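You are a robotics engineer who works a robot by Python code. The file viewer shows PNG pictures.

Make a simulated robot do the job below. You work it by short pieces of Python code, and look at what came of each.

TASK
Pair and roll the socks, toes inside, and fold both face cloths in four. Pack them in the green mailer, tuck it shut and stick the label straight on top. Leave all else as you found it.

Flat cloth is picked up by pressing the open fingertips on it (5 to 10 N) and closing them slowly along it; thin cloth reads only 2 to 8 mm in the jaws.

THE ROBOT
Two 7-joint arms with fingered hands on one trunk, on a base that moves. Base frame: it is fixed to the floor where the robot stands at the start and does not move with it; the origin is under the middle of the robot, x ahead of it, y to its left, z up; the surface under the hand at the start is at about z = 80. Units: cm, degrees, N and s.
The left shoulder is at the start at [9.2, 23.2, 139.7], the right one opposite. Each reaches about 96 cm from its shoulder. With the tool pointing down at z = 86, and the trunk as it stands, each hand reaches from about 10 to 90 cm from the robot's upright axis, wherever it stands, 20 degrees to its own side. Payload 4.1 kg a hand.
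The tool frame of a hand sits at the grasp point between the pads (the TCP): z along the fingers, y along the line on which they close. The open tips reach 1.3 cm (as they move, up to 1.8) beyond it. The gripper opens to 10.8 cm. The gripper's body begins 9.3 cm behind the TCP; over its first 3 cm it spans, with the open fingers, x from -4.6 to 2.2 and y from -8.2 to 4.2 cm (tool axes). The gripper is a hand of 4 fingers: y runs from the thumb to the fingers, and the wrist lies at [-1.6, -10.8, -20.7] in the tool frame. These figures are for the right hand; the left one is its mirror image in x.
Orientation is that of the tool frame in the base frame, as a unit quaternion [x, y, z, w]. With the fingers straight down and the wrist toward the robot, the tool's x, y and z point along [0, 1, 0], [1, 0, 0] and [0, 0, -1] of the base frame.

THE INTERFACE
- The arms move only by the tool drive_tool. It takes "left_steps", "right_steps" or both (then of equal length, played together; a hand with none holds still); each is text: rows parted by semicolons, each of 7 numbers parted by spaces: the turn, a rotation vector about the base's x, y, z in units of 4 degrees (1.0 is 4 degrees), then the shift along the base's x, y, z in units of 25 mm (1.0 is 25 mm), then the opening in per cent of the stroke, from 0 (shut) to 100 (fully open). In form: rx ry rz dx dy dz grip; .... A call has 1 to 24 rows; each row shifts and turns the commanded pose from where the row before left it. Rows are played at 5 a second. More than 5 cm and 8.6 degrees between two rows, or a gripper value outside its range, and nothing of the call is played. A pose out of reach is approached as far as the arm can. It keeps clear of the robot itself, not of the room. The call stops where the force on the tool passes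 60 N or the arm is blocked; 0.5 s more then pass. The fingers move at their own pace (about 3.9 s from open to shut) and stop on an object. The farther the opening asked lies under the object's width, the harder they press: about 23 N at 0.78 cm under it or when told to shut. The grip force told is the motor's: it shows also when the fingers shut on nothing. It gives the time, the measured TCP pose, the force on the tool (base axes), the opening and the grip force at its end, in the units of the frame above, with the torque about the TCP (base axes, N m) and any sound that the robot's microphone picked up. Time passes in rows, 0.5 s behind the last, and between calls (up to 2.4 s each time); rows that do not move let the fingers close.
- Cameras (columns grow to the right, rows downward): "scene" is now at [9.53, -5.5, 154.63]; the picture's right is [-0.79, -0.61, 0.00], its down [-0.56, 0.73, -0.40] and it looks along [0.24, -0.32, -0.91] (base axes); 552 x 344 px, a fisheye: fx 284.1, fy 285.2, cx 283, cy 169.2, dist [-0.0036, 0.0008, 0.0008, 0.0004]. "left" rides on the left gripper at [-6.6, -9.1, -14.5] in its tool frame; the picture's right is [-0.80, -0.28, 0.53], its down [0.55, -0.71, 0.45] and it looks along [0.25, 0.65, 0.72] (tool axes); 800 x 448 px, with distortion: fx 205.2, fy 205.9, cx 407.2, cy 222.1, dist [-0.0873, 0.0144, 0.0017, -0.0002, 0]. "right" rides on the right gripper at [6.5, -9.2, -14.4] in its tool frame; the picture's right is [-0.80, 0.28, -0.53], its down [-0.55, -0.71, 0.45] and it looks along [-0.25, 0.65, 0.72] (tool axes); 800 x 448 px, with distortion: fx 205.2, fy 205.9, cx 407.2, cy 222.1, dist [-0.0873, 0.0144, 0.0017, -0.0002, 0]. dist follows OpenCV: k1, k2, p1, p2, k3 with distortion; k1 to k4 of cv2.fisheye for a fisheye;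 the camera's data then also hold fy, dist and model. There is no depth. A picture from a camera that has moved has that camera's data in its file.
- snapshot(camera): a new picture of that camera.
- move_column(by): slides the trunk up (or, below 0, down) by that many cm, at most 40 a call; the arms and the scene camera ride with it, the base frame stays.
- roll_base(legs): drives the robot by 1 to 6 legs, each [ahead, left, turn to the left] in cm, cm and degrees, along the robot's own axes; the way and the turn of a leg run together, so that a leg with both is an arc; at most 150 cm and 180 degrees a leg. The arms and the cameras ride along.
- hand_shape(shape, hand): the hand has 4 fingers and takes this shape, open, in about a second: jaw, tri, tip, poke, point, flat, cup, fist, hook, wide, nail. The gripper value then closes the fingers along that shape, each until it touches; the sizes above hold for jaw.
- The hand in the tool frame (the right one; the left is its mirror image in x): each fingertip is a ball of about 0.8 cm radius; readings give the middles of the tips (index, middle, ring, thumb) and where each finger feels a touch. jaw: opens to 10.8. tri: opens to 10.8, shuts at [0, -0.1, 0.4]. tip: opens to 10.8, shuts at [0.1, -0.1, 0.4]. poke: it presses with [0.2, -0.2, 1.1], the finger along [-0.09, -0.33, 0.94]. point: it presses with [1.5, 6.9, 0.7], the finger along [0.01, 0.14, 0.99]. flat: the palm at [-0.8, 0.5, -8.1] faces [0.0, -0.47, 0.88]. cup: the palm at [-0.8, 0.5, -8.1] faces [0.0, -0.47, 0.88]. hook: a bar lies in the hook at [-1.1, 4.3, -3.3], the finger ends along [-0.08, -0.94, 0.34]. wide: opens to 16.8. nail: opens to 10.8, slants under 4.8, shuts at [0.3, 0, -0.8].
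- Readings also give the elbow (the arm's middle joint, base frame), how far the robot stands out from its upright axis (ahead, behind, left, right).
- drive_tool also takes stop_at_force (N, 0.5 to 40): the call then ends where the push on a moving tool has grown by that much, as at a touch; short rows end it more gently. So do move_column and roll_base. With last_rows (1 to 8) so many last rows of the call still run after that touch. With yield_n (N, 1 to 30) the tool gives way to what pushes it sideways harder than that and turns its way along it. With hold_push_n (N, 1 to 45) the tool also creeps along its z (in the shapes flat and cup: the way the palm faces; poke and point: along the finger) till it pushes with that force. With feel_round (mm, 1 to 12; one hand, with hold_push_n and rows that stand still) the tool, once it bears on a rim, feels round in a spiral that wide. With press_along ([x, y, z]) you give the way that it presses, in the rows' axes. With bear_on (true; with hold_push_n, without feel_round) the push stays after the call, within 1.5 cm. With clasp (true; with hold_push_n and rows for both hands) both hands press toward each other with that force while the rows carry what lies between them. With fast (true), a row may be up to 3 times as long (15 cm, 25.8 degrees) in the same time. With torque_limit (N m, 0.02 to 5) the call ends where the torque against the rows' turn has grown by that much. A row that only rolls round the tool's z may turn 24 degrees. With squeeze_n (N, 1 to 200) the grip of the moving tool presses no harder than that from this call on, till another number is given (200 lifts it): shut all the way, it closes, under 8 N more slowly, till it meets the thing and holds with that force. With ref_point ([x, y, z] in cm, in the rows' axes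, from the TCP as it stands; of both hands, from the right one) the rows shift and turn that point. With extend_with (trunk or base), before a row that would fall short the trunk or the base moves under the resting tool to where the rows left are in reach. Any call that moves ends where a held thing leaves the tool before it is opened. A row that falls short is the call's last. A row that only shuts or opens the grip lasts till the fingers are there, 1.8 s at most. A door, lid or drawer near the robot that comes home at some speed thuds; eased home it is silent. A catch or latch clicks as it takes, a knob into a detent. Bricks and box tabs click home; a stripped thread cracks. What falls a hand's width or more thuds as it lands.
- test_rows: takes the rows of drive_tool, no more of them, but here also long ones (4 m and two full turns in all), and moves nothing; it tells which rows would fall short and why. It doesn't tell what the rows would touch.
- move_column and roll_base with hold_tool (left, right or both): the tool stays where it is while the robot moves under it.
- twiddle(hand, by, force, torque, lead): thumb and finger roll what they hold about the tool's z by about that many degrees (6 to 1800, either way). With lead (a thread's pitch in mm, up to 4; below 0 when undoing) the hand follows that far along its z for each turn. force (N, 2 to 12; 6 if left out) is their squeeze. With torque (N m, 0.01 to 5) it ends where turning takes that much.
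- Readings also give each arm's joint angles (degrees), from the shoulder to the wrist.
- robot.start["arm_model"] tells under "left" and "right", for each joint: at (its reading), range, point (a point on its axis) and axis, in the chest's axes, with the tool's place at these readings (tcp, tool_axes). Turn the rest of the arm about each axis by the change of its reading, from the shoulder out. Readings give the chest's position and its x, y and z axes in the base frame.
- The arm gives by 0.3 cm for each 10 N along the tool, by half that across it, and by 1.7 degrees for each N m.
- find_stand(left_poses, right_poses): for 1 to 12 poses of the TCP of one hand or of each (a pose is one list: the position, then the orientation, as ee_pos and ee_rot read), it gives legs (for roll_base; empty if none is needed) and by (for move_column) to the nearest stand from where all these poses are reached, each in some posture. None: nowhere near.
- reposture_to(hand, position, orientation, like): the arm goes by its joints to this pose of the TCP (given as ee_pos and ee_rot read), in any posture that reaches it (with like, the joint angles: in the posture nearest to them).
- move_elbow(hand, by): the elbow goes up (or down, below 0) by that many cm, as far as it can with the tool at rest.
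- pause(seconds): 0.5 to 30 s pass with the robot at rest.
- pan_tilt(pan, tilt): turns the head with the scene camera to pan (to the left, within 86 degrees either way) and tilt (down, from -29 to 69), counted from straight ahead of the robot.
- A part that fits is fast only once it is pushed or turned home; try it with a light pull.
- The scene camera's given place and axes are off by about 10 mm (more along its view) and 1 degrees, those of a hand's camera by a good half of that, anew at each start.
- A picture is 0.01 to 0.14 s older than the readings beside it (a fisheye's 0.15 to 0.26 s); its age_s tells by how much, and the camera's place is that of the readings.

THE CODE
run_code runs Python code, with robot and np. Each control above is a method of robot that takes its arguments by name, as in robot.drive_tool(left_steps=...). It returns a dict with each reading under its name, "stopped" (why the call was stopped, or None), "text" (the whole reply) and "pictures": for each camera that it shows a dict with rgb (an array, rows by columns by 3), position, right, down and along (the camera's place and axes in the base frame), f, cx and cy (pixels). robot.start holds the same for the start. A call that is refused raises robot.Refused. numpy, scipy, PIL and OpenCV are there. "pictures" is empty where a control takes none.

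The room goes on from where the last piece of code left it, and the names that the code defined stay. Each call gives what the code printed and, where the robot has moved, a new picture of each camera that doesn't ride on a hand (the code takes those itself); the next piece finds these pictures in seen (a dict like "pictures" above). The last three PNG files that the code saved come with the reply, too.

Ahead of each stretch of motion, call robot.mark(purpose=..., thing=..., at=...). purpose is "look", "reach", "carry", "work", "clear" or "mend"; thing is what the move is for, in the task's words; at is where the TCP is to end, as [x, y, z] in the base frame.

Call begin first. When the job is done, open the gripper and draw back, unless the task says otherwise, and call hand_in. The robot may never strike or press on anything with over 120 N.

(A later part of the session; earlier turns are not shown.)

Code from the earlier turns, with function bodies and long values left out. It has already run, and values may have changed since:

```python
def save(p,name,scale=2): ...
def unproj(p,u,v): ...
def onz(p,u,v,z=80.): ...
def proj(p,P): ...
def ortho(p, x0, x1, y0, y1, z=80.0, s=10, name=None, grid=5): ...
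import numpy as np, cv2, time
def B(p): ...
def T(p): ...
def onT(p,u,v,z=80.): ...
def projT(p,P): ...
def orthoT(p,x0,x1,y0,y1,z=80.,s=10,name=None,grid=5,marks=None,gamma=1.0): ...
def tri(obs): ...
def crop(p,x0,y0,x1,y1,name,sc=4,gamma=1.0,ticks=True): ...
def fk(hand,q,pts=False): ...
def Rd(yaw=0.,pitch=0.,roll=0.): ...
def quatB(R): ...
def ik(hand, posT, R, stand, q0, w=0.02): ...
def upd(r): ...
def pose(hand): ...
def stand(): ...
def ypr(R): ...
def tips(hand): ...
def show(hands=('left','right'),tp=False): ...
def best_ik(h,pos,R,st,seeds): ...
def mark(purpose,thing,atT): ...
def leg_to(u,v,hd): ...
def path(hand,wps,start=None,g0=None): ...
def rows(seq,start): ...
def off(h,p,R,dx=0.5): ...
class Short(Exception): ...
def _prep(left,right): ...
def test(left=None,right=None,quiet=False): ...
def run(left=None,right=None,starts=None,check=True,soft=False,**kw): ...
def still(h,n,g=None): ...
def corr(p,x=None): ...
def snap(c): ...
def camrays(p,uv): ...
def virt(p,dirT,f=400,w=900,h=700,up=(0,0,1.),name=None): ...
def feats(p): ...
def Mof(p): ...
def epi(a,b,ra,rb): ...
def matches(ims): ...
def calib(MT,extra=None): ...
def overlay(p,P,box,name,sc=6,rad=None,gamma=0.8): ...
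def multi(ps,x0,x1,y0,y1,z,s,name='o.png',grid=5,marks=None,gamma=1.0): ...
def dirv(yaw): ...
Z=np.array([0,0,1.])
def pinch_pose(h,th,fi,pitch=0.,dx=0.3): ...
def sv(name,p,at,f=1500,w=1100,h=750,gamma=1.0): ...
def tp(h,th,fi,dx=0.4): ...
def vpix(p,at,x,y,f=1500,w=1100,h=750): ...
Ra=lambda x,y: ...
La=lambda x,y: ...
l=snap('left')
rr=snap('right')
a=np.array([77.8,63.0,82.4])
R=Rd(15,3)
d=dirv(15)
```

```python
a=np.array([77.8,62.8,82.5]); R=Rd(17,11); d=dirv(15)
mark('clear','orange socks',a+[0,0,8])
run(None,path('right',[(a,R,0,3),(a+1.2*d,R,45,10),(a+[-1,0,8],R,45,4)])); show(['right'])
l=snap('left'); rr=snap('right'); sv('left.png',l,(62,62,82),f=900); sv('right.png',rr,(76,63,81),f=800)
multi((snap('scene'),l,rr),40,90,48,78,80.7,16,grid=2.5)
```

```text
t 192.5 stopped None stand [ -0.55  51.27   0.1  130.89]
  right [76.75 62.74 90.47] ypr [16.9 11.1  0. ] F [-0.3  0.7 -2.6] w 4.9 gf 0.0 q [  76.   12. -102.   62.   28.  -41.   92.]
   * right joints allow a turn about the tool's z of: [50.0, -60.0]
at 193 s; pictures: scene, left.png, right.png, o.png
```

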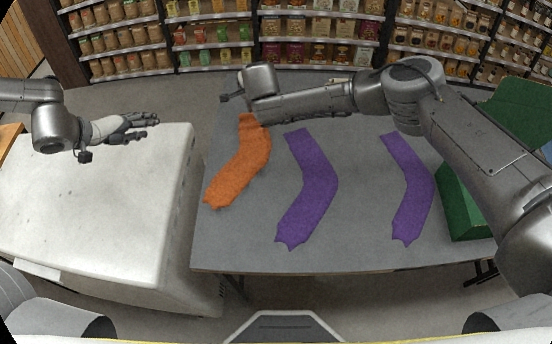

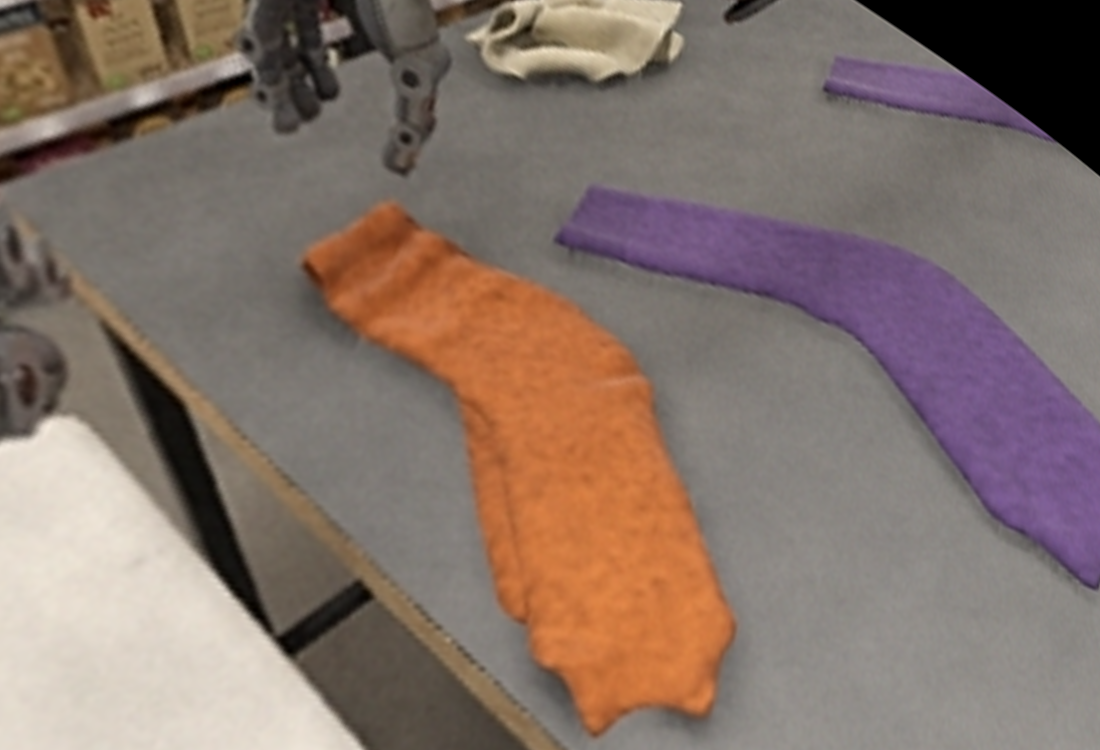

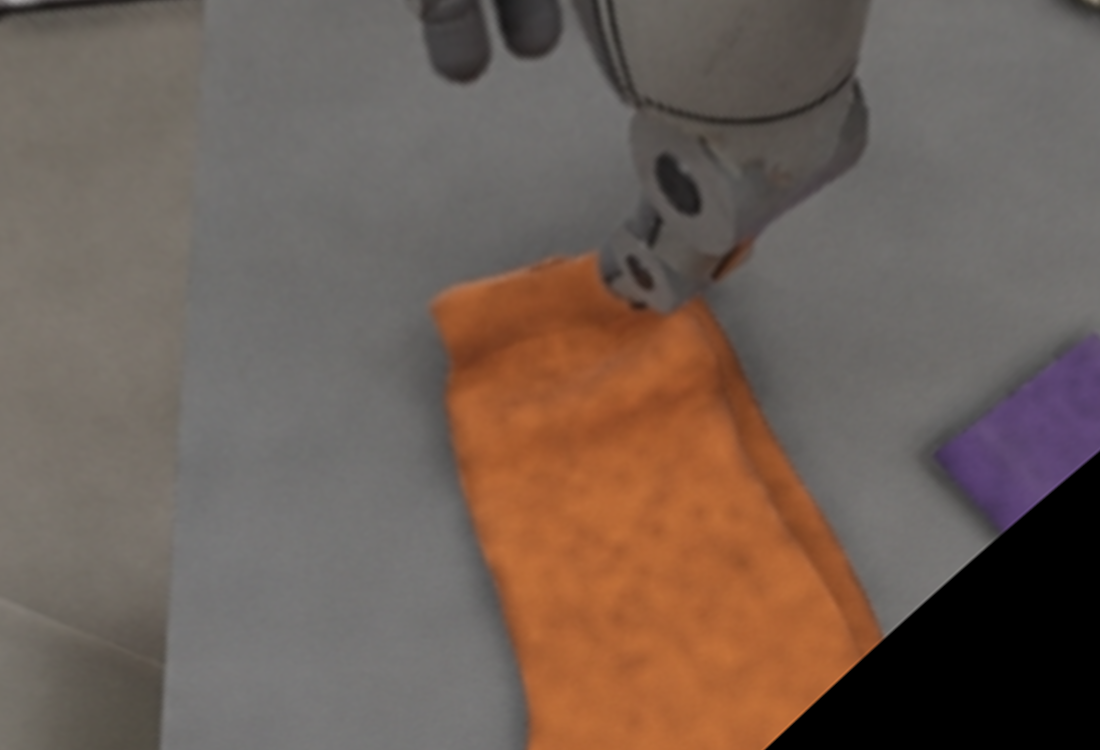

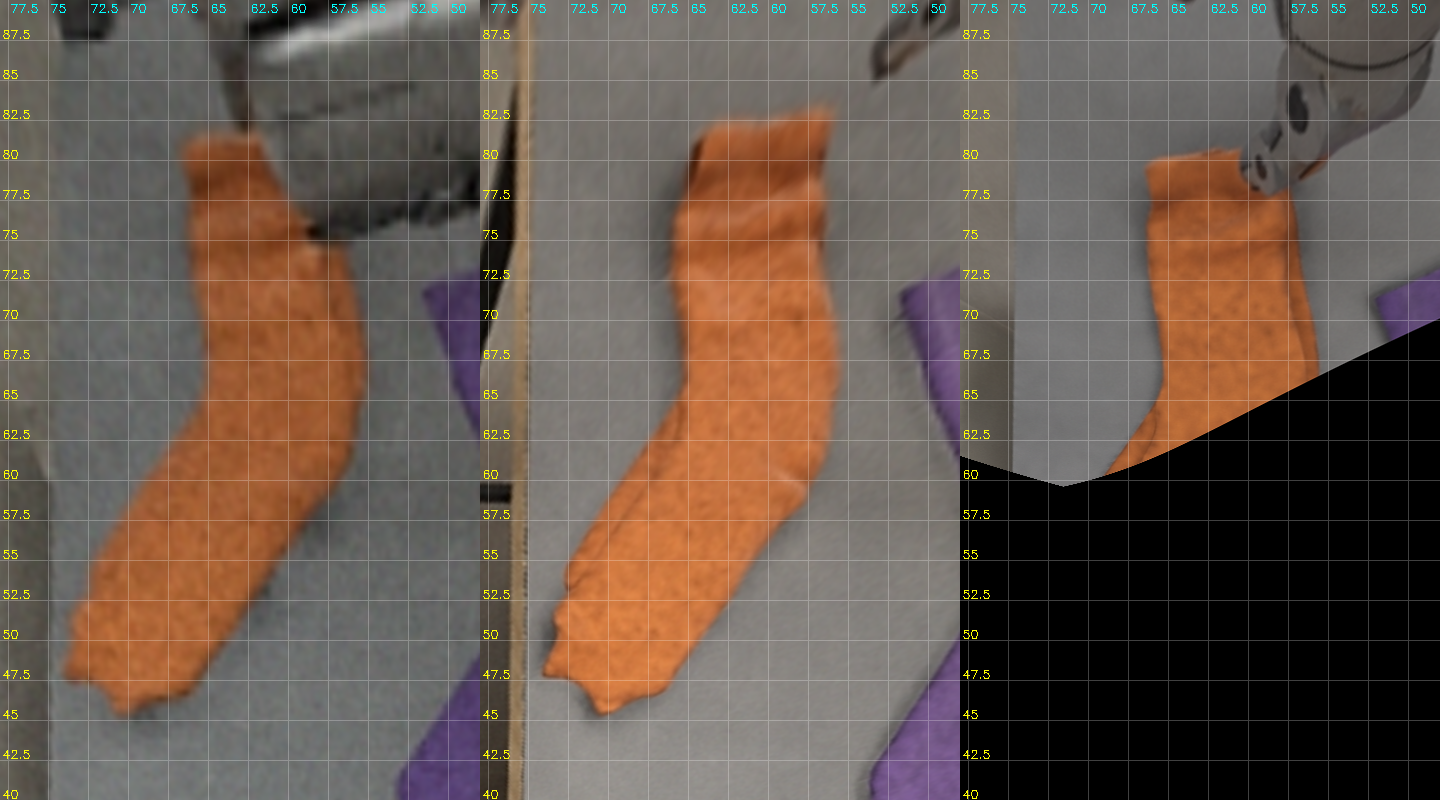

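```python
c,yw,g=pinch_pose('right',(49.1,70.9),(53.8,68.2)); d=dirv(yw); print(c,yw,g)
mark('reach','toes of the orange socks',c+81.5*Z)
run(None,path('right',[((62,66,91),Rd(-8,5),g,7),(c+85.5*Z,Rd(yw,1),g,8)]))
rr=snap('right'); sv('a.png',rr,(50,70.5,81),f=1000)
run(None,path('right',[(c+81.7*Z,Rd(yw,1),g,3)]))
r=run(None,still('right',5),check=False,hold_push_n=8); show(['right'],tp=True)
p,R=pose('right')
mark('work','orange socks',p-1.5*d)
r=run(None,path('right',[(p-1.5*d,Rd(yw,4),0,12),(None,None,0,2)]),check=False,hold_push_n=8); show(['right'],tp=True)
l=snap('left'); rr=snap('right'); sv('left.png',l,(51,69,82)); sv('right.png',rr,(50,70,82),f=1000)
```

```text
[51.6  69.81  0.  ] -29.875992691689486 36.762334195806105
t 198.3 stopped None stand [ -0.77  51.27   0.1  130.92]
  right [51.65 69.86 81.47] ypr [-29.7   1.5   0.2] F [-0.8 -0.7  7.7] w 3.97 gf 0.1 q [  66.   -8. -100.   72.   38.  -94.  136.]
    tips [[54.47, 69.31, 81.15], [53.5, 67.62, 81.17], [52.84, 66.09, 81.48], [49.11, 71.09, 81.07]]
   * left_mean force: [-1.53, 0.56, -1.14]
   * right_mean force: [-0.58, -0.4, 5.02]
   * right joints allow a turn about the tool's z of: [20.0, -170.0]
t 201.7 stopped None stand [ -0.74  51.29   0.1  130.91]
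  right [50.44 70.56 81.38] ypr [-30.4   3.8  -0. ] F [ 1.1 -0.9  9.1] w 0.99 gf 23.0 q [  66.  -10. -101.   71.   37.  -96.  138.]
    tips [[52.0, 70.51, 81.11], [51.11, 69.06, 81.2], [49.78, 67.82, 81.5], [50.11, 70.98, 81.25]]
   * left_mean force: [-1.32, 0.62, -1.01]
   * right_mean force: [0.62, -1.3, 9.1]
   * right joints allow a turn about the tool's z of: [10.0, -180.0]
at 202 s; pictures: scene, a.png, left.png, right.png
```

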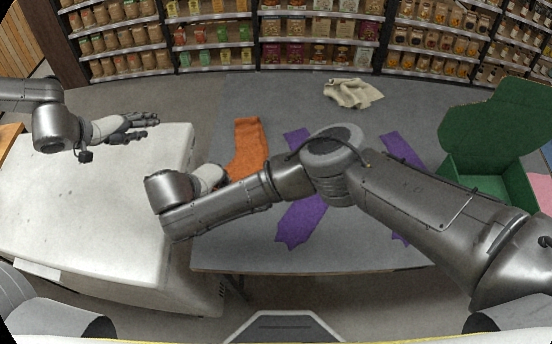

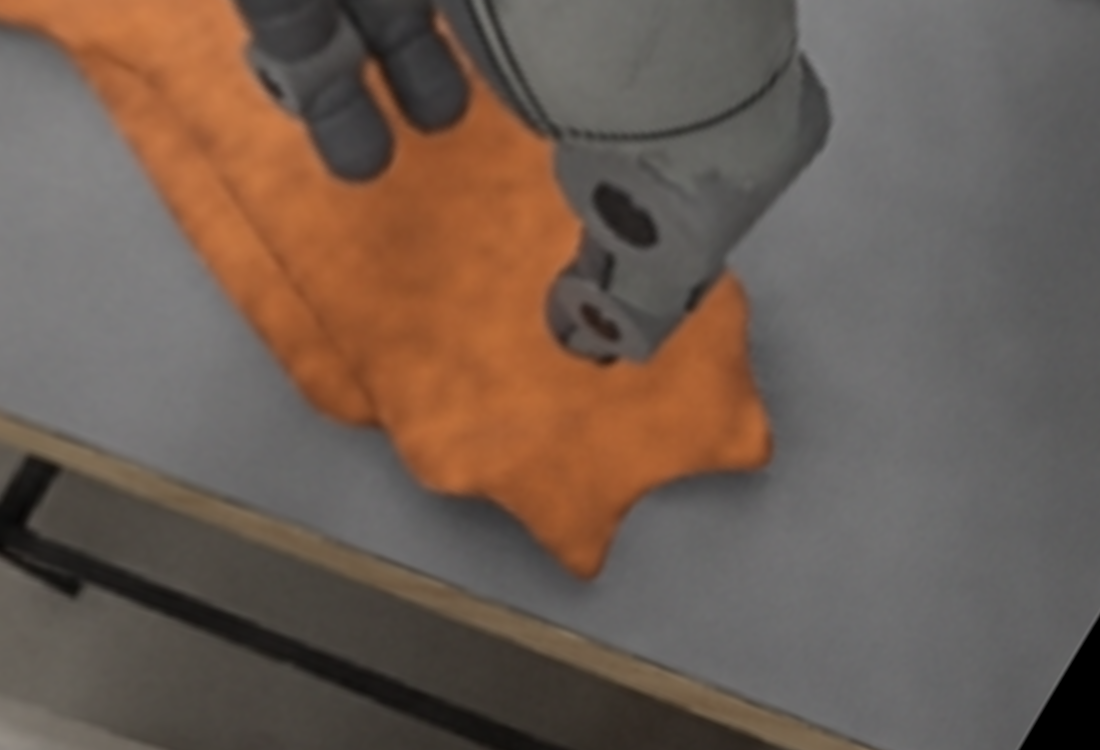

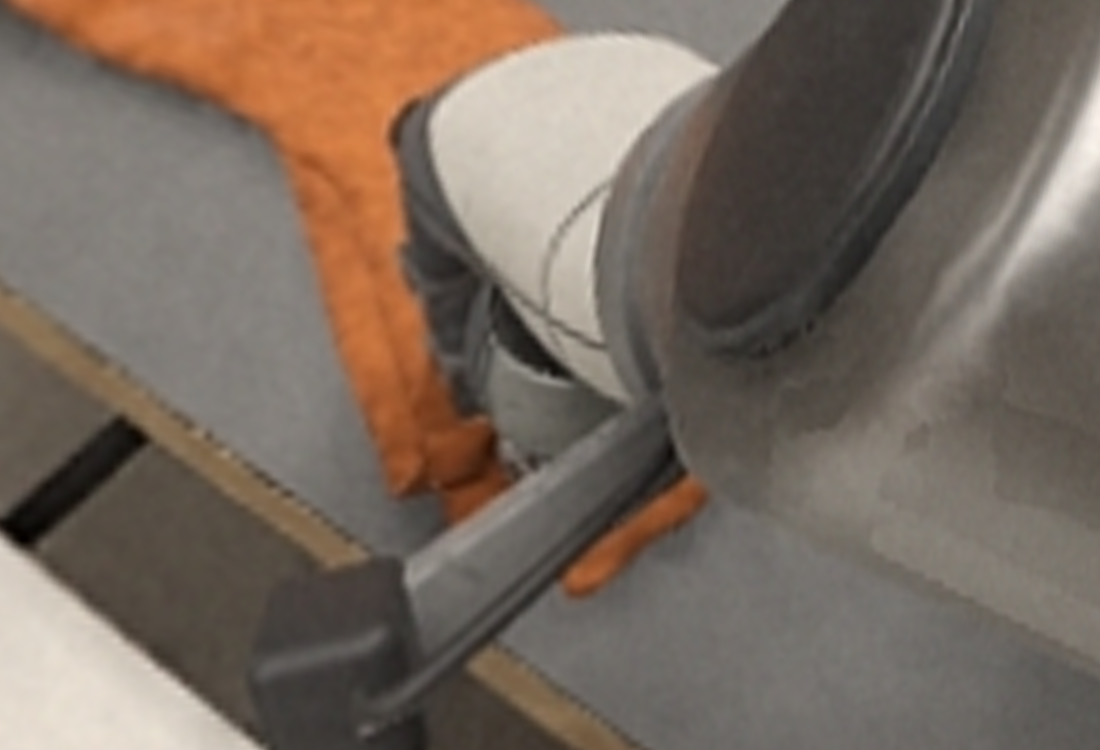

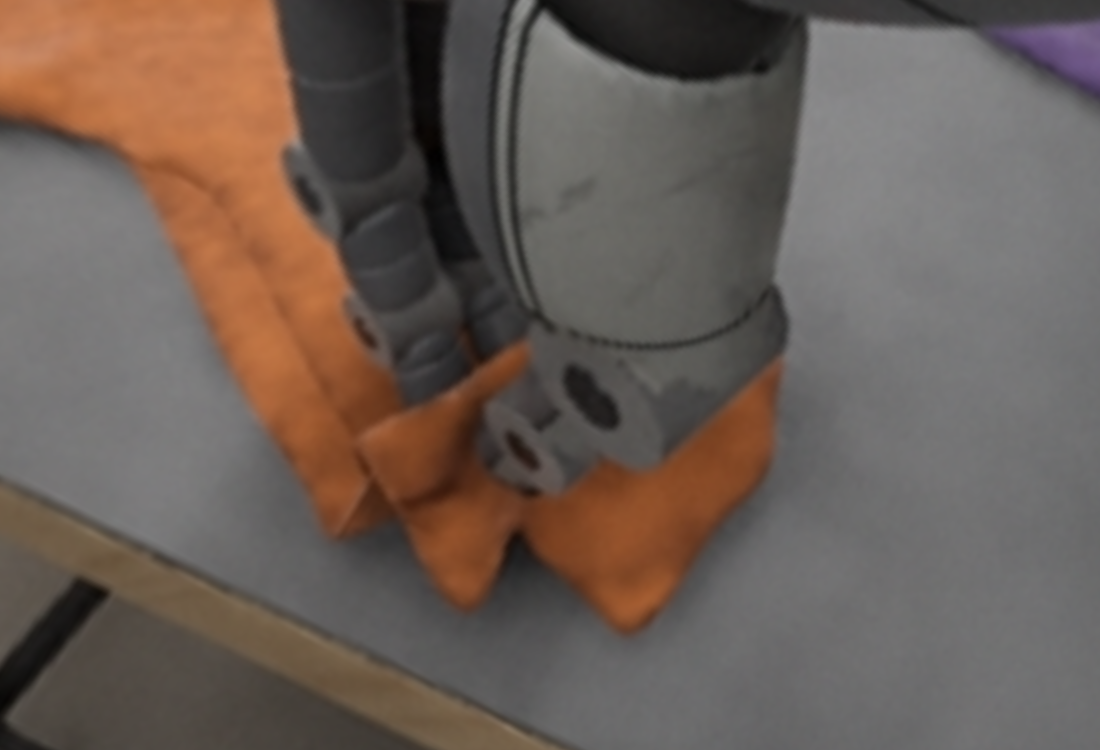

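```python
p,R=pose('right')
run(None,path('right',[(p+[-0.5,0,1.0],Rd(-29,0),0,2),((43,68,83),Rd(-22,-8),0,8)])); show(['right'],tp=True)
l=snap('left'); rr=snap('right'); sv('left.png',l,(55,65,81),f=900); sv('right.png',rr,(44,67,82),f=1000)
multi((snap('scene'),l),34,84,48,78,80.7,16,grid=2.5)
```

```text
t 205.0 stopped None stand [ -0.66  51.31   0.1  130.92]
  right [42.99 68.05 82.61] ypr [-21.8  -8.4  -0. ] F [ 0.5  1.2 -2.3] w 0.32 gf 23.0 q [ 63.   0. -98.  94.  38. -97. 136.]
    tips [[44.33, 68.75, 82.06], [43.63, 66.7, 81.96], [42.29, 65.41, 82.58], [42.46, 68.35, 82.53]]
   * right joints allow a turn about the tool's z of: [60.0, -200.0]
at 205 s; pictures: scene, left.png, right.png, o.png
```

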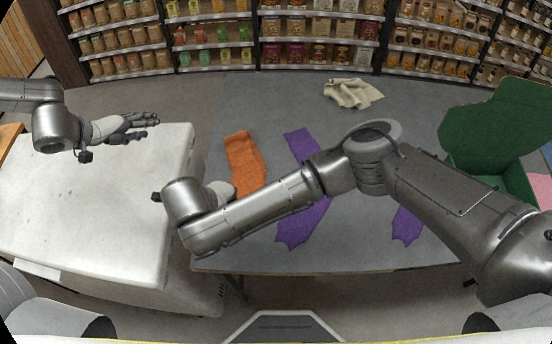

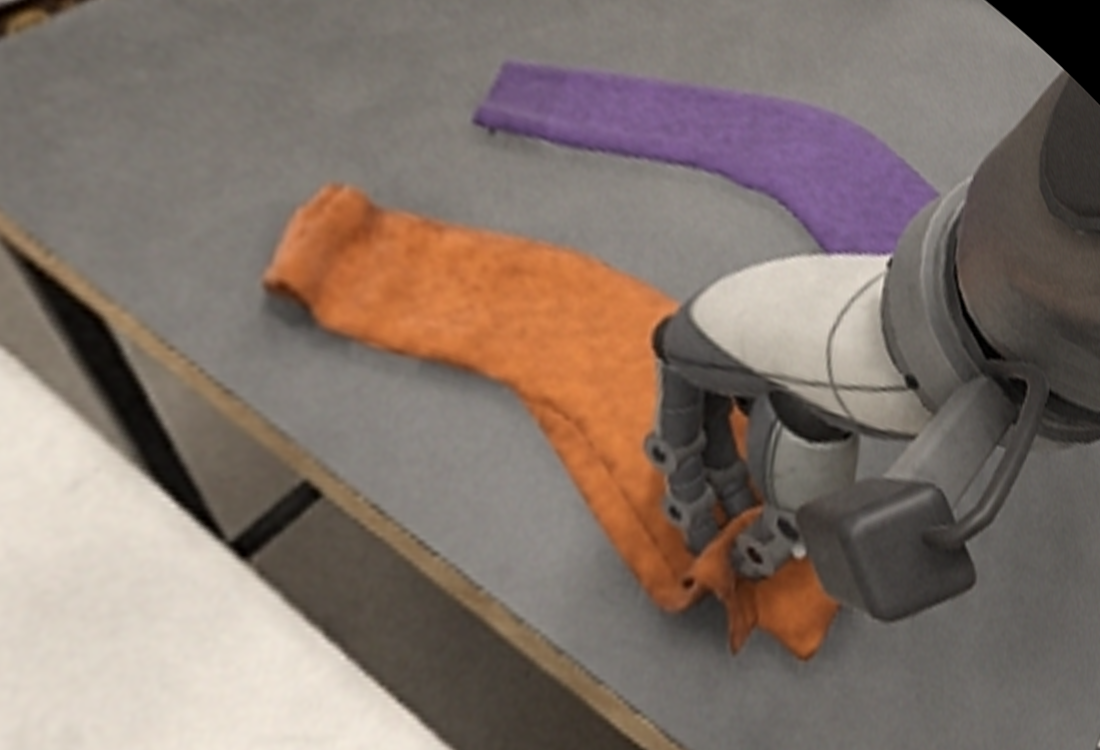

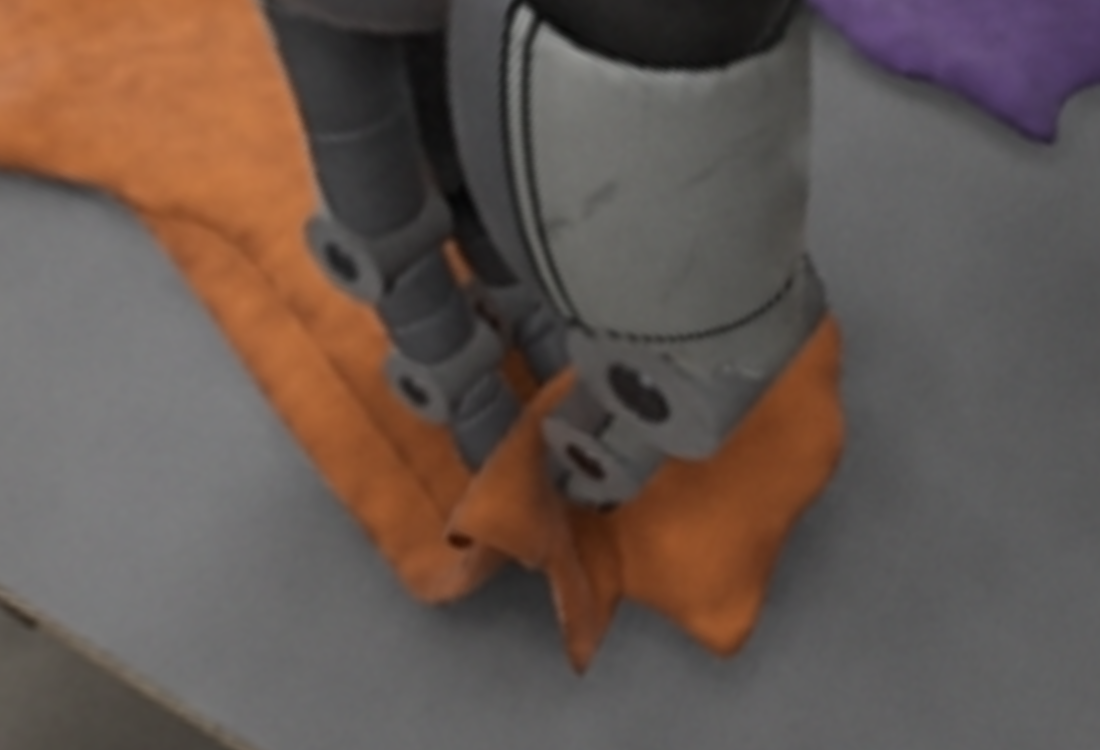

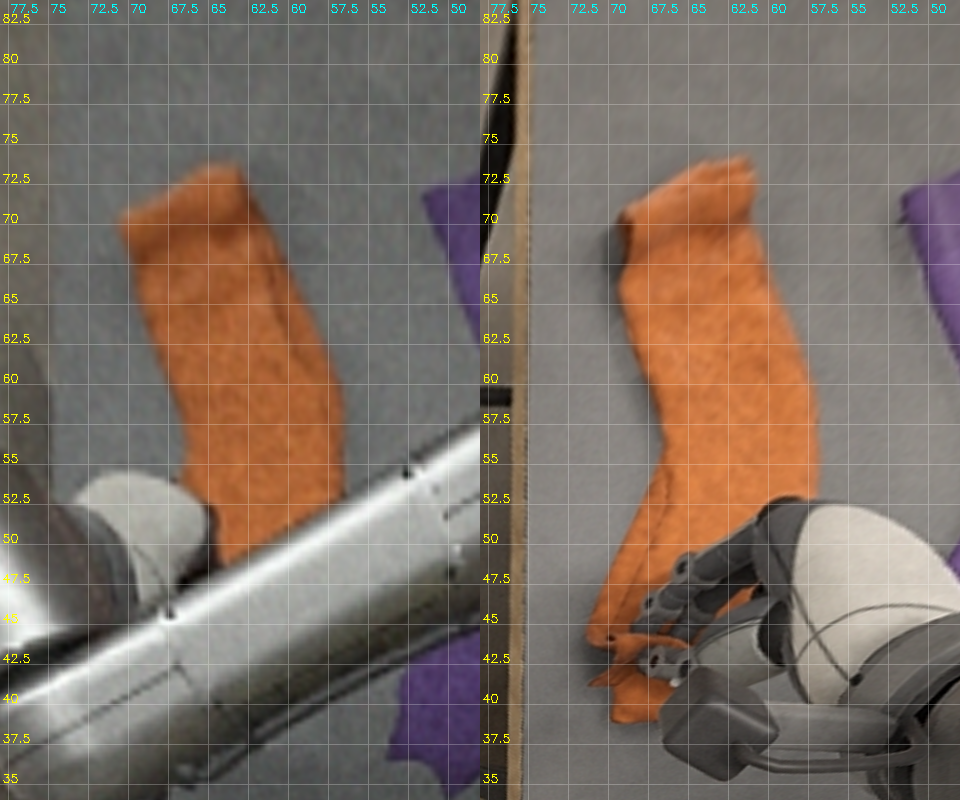

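```python
b,_=pose('right'); b[2]=81.5; d=dirv(-20)
run(None,path('right',[(b+1.0*d+2.8*Z,Rd(-21,-20),0,3),(b+3.8*d+3.2*Z,Rd(-20,-40),0,4),(b+5.8*d+1.9*Z,Rd(-20,-52),0,4)])); show(['right'],tp=True)
l=snap('left'); rr=snap('right'); sv('left.png',l,(48,65,81),f=2000); sv('right.png',rr,(47,66,82),f=1200)
```

```text
t 207.7 stopped None stand [ -0.59  51.27   0.1  130.91]
  right [48.42 66.08 83.36] ypr [-20.1 -52.    0. ] F [-0.4 -0.2 -2.3] w 0.14 gf 23.0 q [ 61.   7. -75.  74.  75. -81.  95.]
    tips [[49.05, 67.02, 82.37], [48.31, 64.94, 82.14], [47.63, 63.43, 83.13], [47.77, 66.4, 83.61]]
   * right joints allow a turn about the tool's z of: [40.0, -110.0]
at 208 s; pictures: scene, left.png, right.png
```

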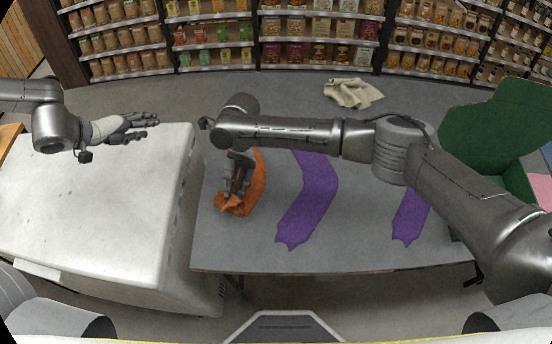

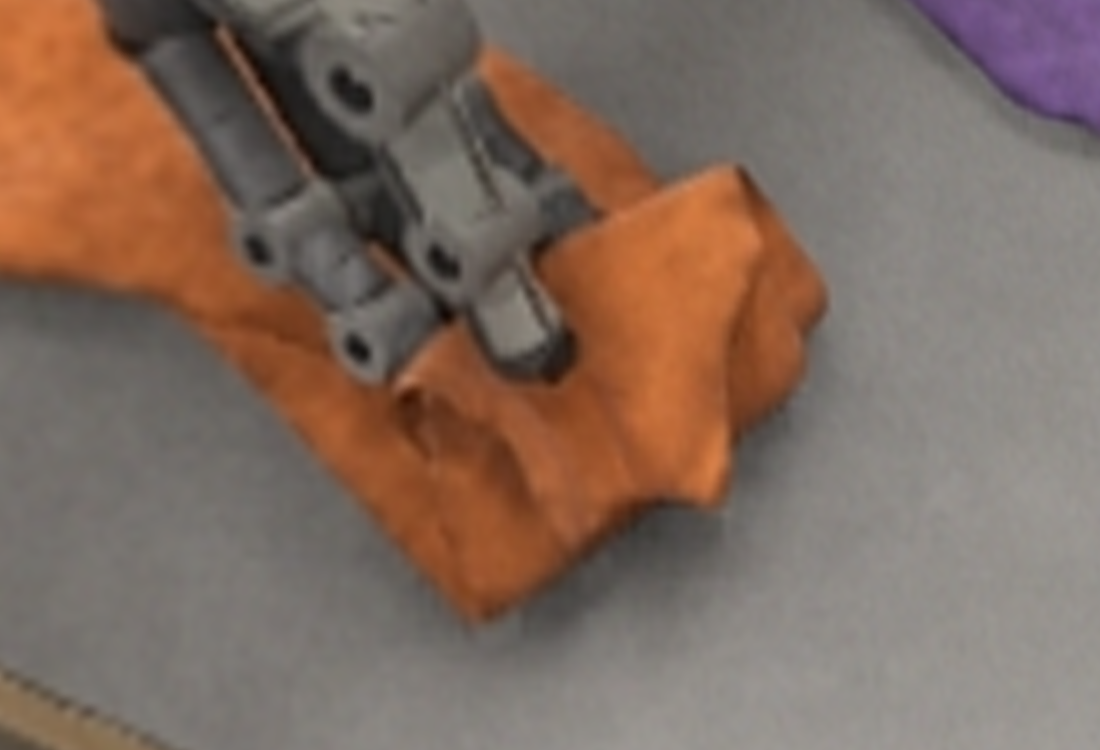

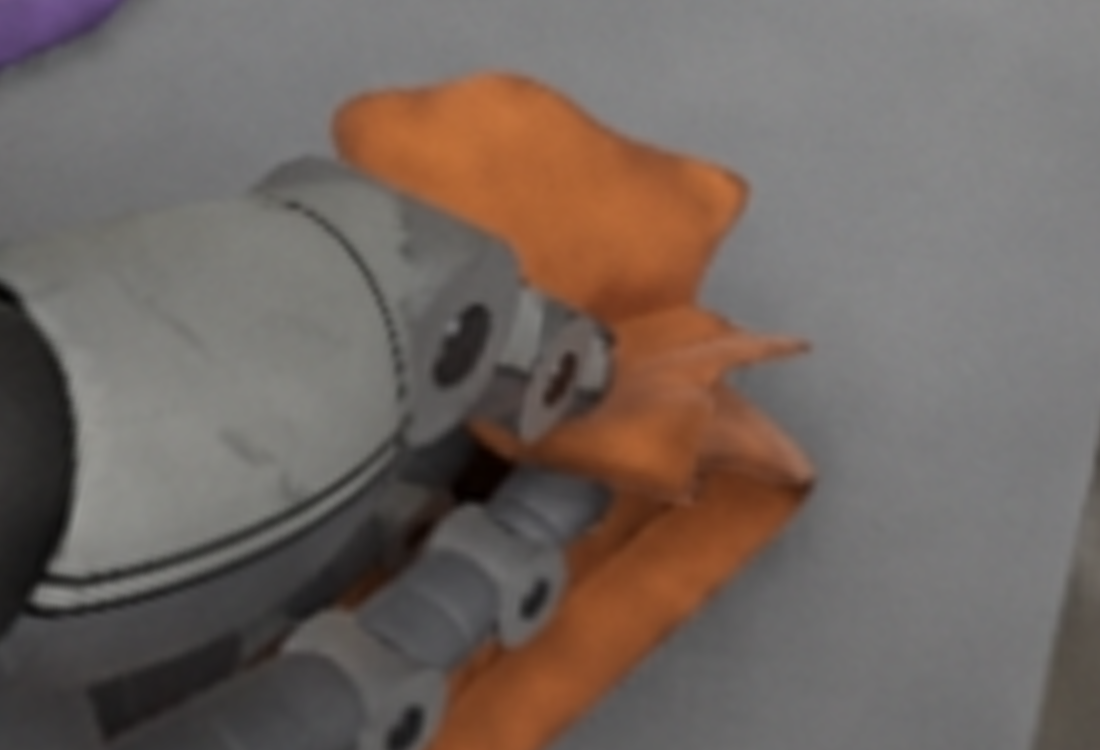

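```python
a1=tp('right',(48.1,66.0,83.3),(50.3,65.2,82.3)); a2=tp('right',(48.4,65.9,82.7),(52.0,64.6,82.6)); a3=tp('right',(48.5,65.85,82.0),(53.3,64.1,83.3))
for a_ in (a1,a2,a3): print(a_[0],ypr(a_[1]),a_[2])
run(None,path('right',[(*a1,5),(*a2,5),(*a3,4)])); show(['right'],tp=True)
l=snap('left'); sv('a.png',l,(48,65,81),f=2000)
mark('clear','orange socks',a3[0]+4.5*Z)
run(None,path('right',[(a3[0]+4.5*Z-0.8*d,a3[1],a3[2],4)]))
l=snap('left'); rr=snap('right'); sv('left.png',l,(48,65,81),f=2000); sv('right.png',rr,(47,66,82),f=1200)
```

```text
[49.47 65.93 83.14] [-19.98 -23.13   0.  ] 10.144300113625617
[50.34 65.62 83.02] [-19.86  -1.5    0.  ] 22.0262772575494
[50.95 65.38 83.01] [-20.03  14.28   0.  ] 35.38758569046701
t 211.1 stopped None stand [ -0.67  51.32   0.1  130.91]
  right [51.   65.38 83.14] ypr [-19.7  14.5   0. ] F [-0.4  0.2 -1.1] w 3.68 gf 0.1 q [  65.   -2. -107.   86.   23. -102.  136.]
    tips [[53.79, 65.31, 83.36], [53.17, 63.53, 83.37], [52.52, 61.9, 83.84], [48.41, 66.09, 82.07]]
   * right joints allow a turn about the tool's z of: [50.0, -190.0]
at 213 s; pictures: scene, a.png, left.png, right.png
```

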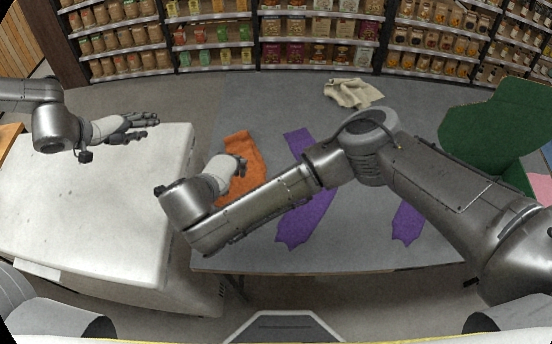

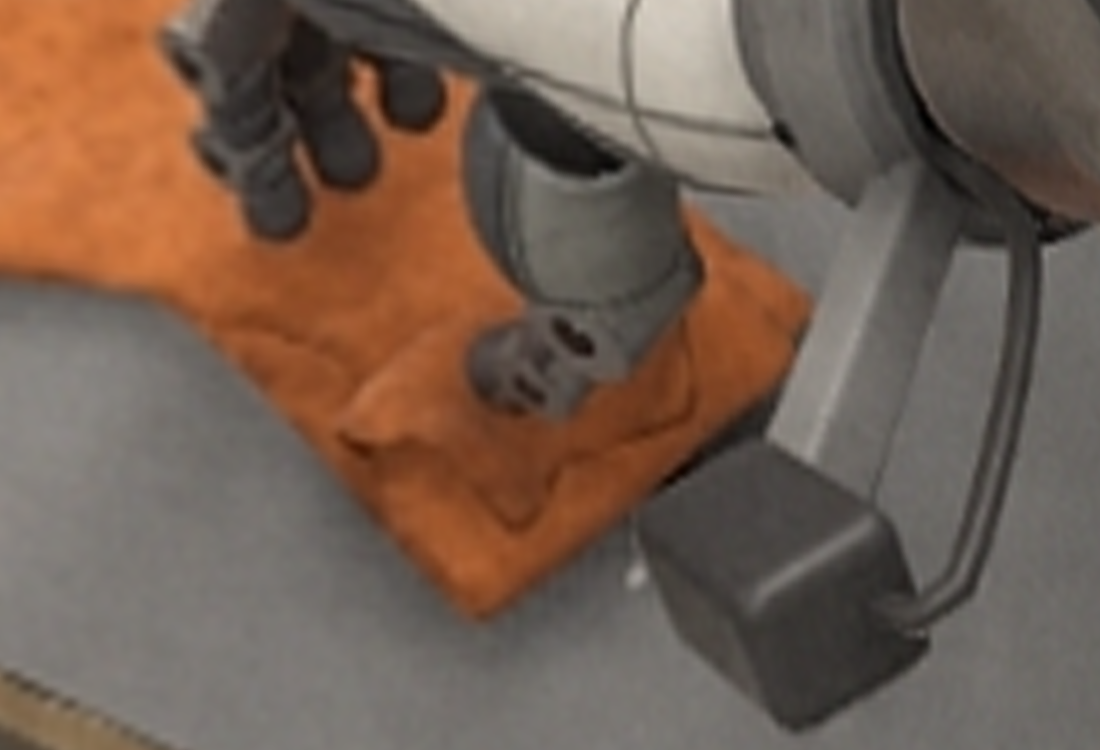

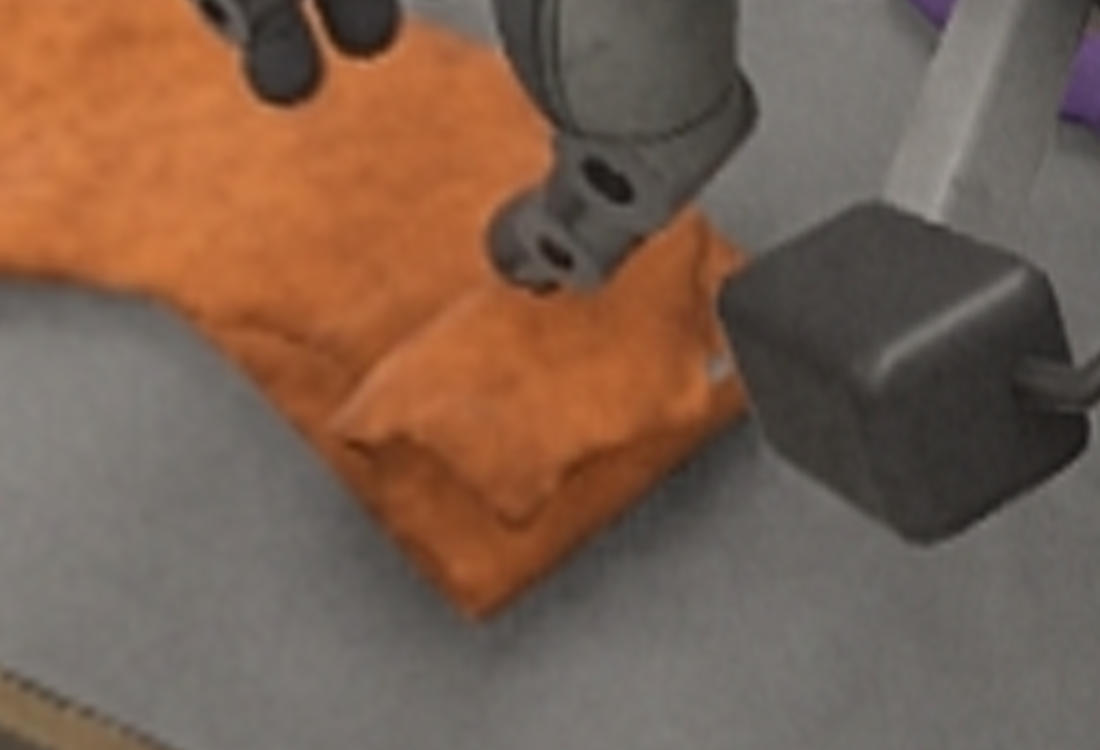

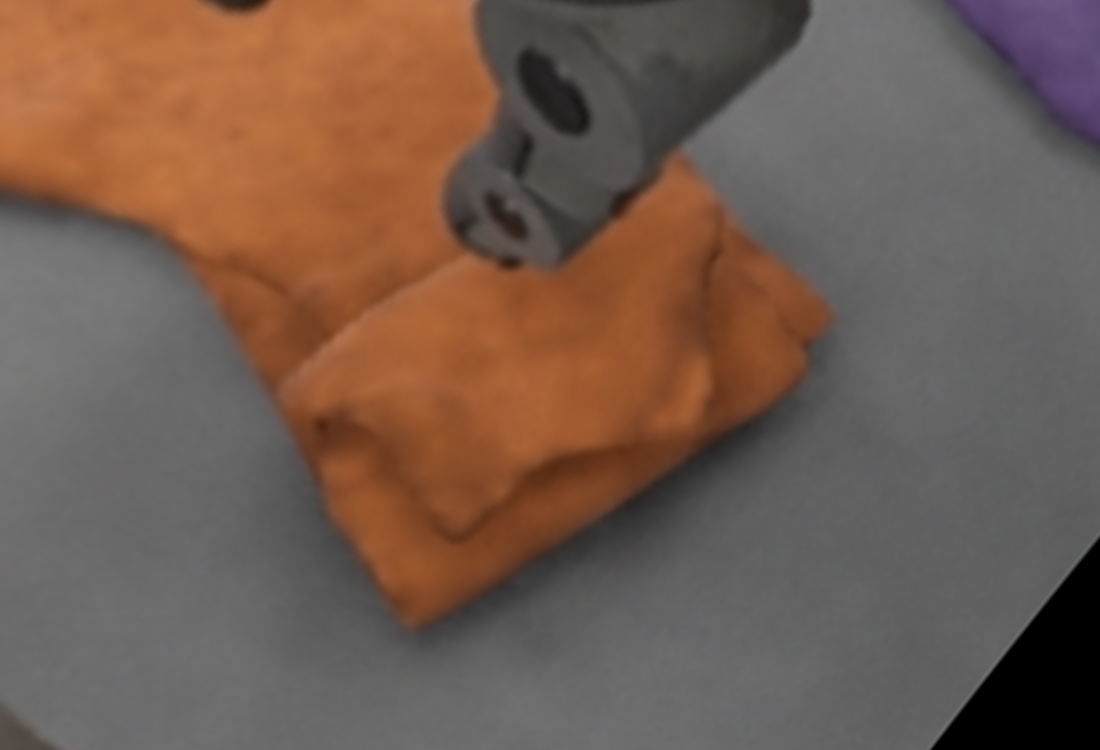

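```python
La=lambda x,y: vpix(l,(48,65,81),x,y,f=2000); Ra=lambda x,y: vpix(rr,(47,66,82),x,y,f=1200)
for n,a_,b_ in [('fold L',(475,617),(412,625)),('apex L',(330,432),(280,393)),('horn L',(518,527),(457,540)),('horn R',(700,420),(703,425))]:
    print(n,tri([La(*a_),Ra(*b_)]))
print('fold R',onT(*Ra(830,320),81),'frontR',onT(*Ra(680,155),82))
multi((l,rr),40,62,56,76,82,36,grid=1)
```

```text
fold L (array([46.75, 70.66, 81.05]), [0.15, 0.15])
apex L (array([50.88, 68.66, 81.84]), [0.12, 0.12])
horn L (array([46.26, 69.82, 83.3 ]), [0.14, 0.14])
horn R (array([44.35, 65.8 , 82.6 ]), [0.17, 0.17])
fold R [43.61 61.55 81.  ] frontR [47.66 60.29 82.  ]
at 213 s; pictures: o.png
```

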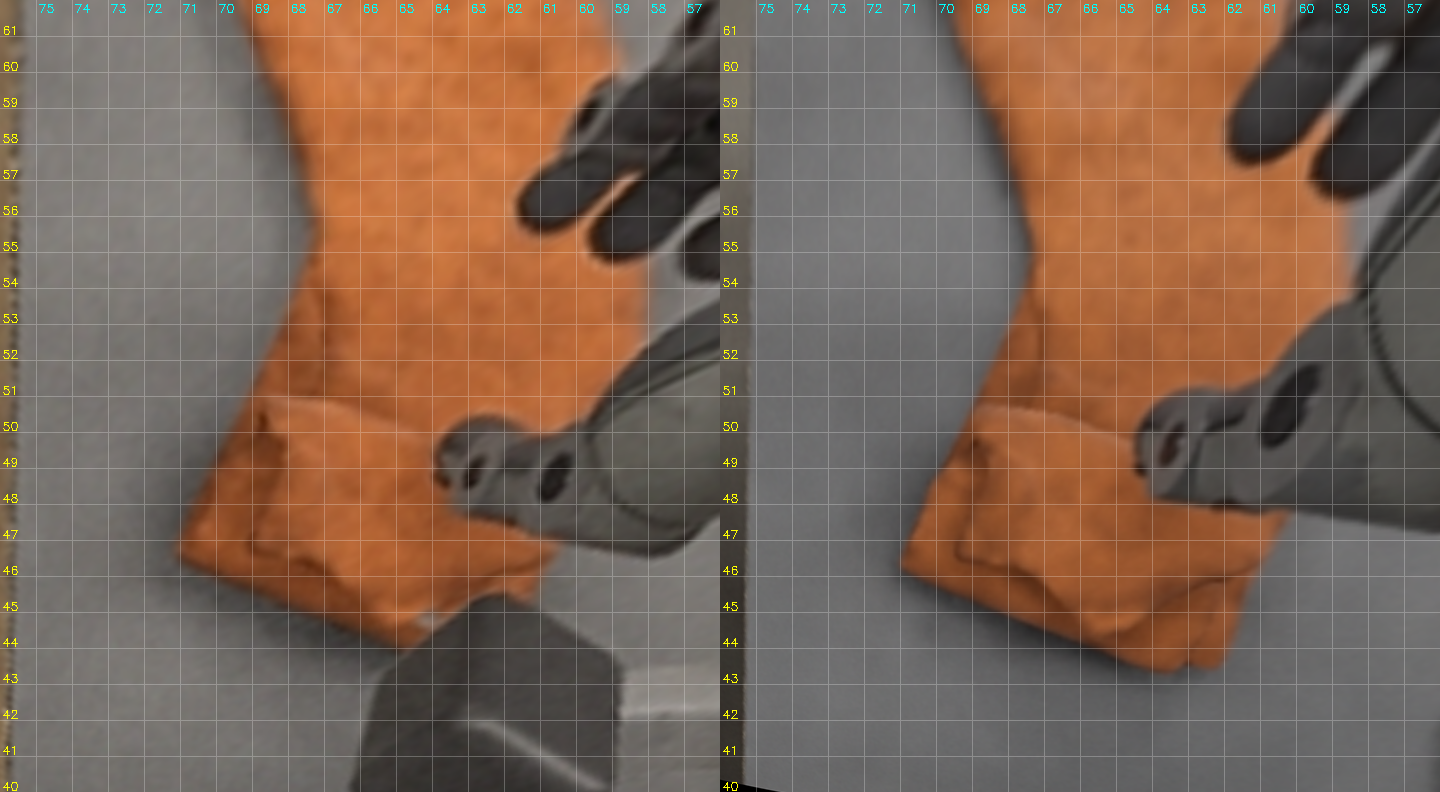

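```python
a0=tp('right',(43.4,66.7,81.05),(48.3,64.9,82.1)); a1=tp('right',(46.2,65.65,81.1),(48.2,64.9,82.0))
for a_ in (a0,a1): print(a_[0],ypr(a_[1]),a_[2])
mark('reach','orange socks',a0[0])
run(None,path('right',[(a0[0]+3.5*Z,a0[1],a0[2],4),(*a0,4)]))
mark('work','orange socks',[53,63.5,83.6])
run(None,path('right',[(*a1,8),(None,None,2,2)])); show(['right'],tp=True)
rr=snap('right'); sv('a.png',rr,(47,66,82),f=1200)
b,_=pose('right'); d=dirv(-16)
run(None,path('right',[(b+0.3*d+1.8*Z,Rd(-19,8),2,3),(b+1.6*d+3.6*Z,Rd(-16,-18),2,4),(b+4.3*d+3.6*Z,Rd(-11,-40),2,4),(b+6.3*d+1.9*Z,Rd(-6,-54),2,4)])); show(['right'],tp=True)
l=snap('left'); rr=snap('right'); sv('left.png',l,(52,64,81),f=2000); sv('right.png',rr,(52,64,82),f=1200)
```

```text
[45.92 66.2  81.94] [-20.17  11.37   0.  ] 35.87691263597261
[47.21 65.7  81.89] [-20.56  22.85   0.  ] 8.035790715739392
t 218.7 stopped None stand [ -0.7   51.3    0.1  130.84]
  right [47.21 65.65 81.93] ypr [-20.2  22.8  -0. ] F [-1.4  0.   0.9] w 0.69 gf 18.6 q [  53.   -6. -106.   81.    7. -111.  132.]
    tips [[48.56, 66.02, 82.0], [48.04, 64.38, 82.0], [46.92, 62.83, 82.1], [46.63, 65.97, 81.42]]
   * left_mean force: [-1.47, 0.81, 0.17]
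   * right_mean force: [-1.09, 0.81, 0.73]
   * right joints allow a turn about the tool's z of: [10.0, -160.0]
STOPPED stopped in row 8 (right hand): the held thing left the tool; the commanded pose is now the measured one
t 221.9 stopped stopped in row 8 (right hand): the held thing left the tool; the commanded pose is now the measured one stand [ -0.64  51.28   0.1  130.92]
  left [49.93 88.03 98.93] ypr [-24.8   0.    0.1] F [-2.1  0.2  0.4] w 0.0 gf 0.0 q [ 109.   83. -144.  113. -124.    8. -129.]
  right [49.32 65.11 85.43] ypr [-15.2 -22.2  -0.1] F [ 0.2  1.2 -0.6] w 0.18 gf 0.0 q [ 55.   7. -77.  91.  39. -94. 106.]
   * right joints allow a turn about the tool's z of: [70.0, -160.0]
   * stopped in row 8 (right hand): the held thing left the tool; the commanded pose is now the measured one
Traceback (most recent call last):
  File "code57", line 10, in <module>
    run(None,path('right',[(b+0.3*d+1.8*Z,Rd(-19,8),2,3),(b+1.6*d+3.6*Z,Rd(-16,-18),2,4),(b+4.3*d+3.6*Z,Rd(-11,-40),2,4),(b+6.3*d+1.9*Z,Rd(-6,-54),2,4)])); show(['right'],tp=True)
    ~~~^^^^^^^^^^^^^^^^^^^^^^^^^^^^^^^^^^^^^^^^^^^^^^^^^^^^^^^^^^^^^^^^^^^^^^^^^^^^^^^^^^^^^^^^^^^^^^^^^^^^^^^^^^^^^^^^^^^^^^^^^^^^^^^^^^^^^^^^^^^^^^^^^^^
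Short: stopped
at 222 s; pictures: scene, a.png
```

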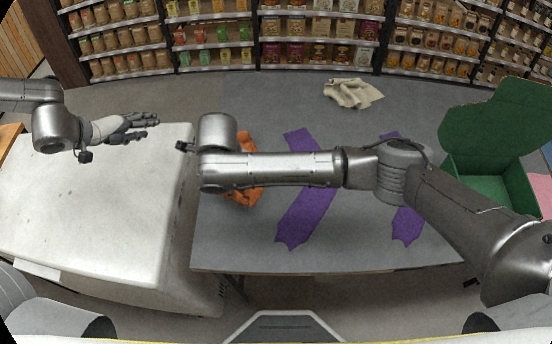

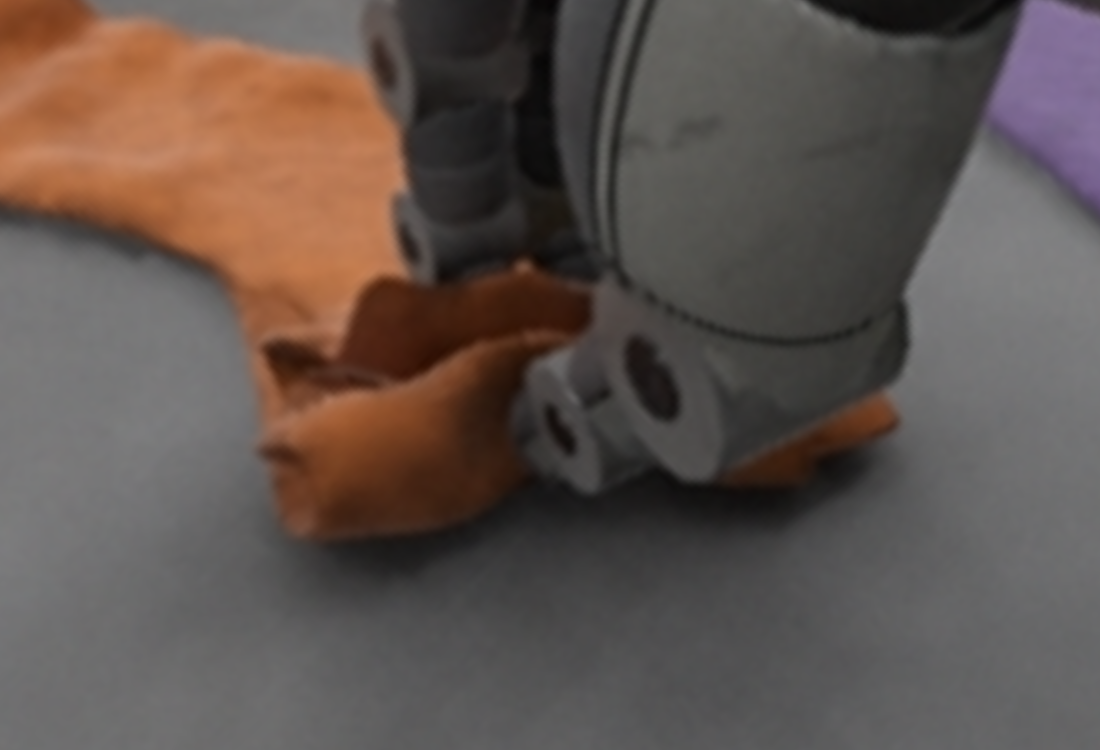

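```python
l=snap('left'); rr=snap('right'); sv('left.png',l,(49,65,82),f=2000); sv('right.png',rr,(49,65,83),f=1200)
```

```text
at 222 s; pictures: left.png, right.png
```

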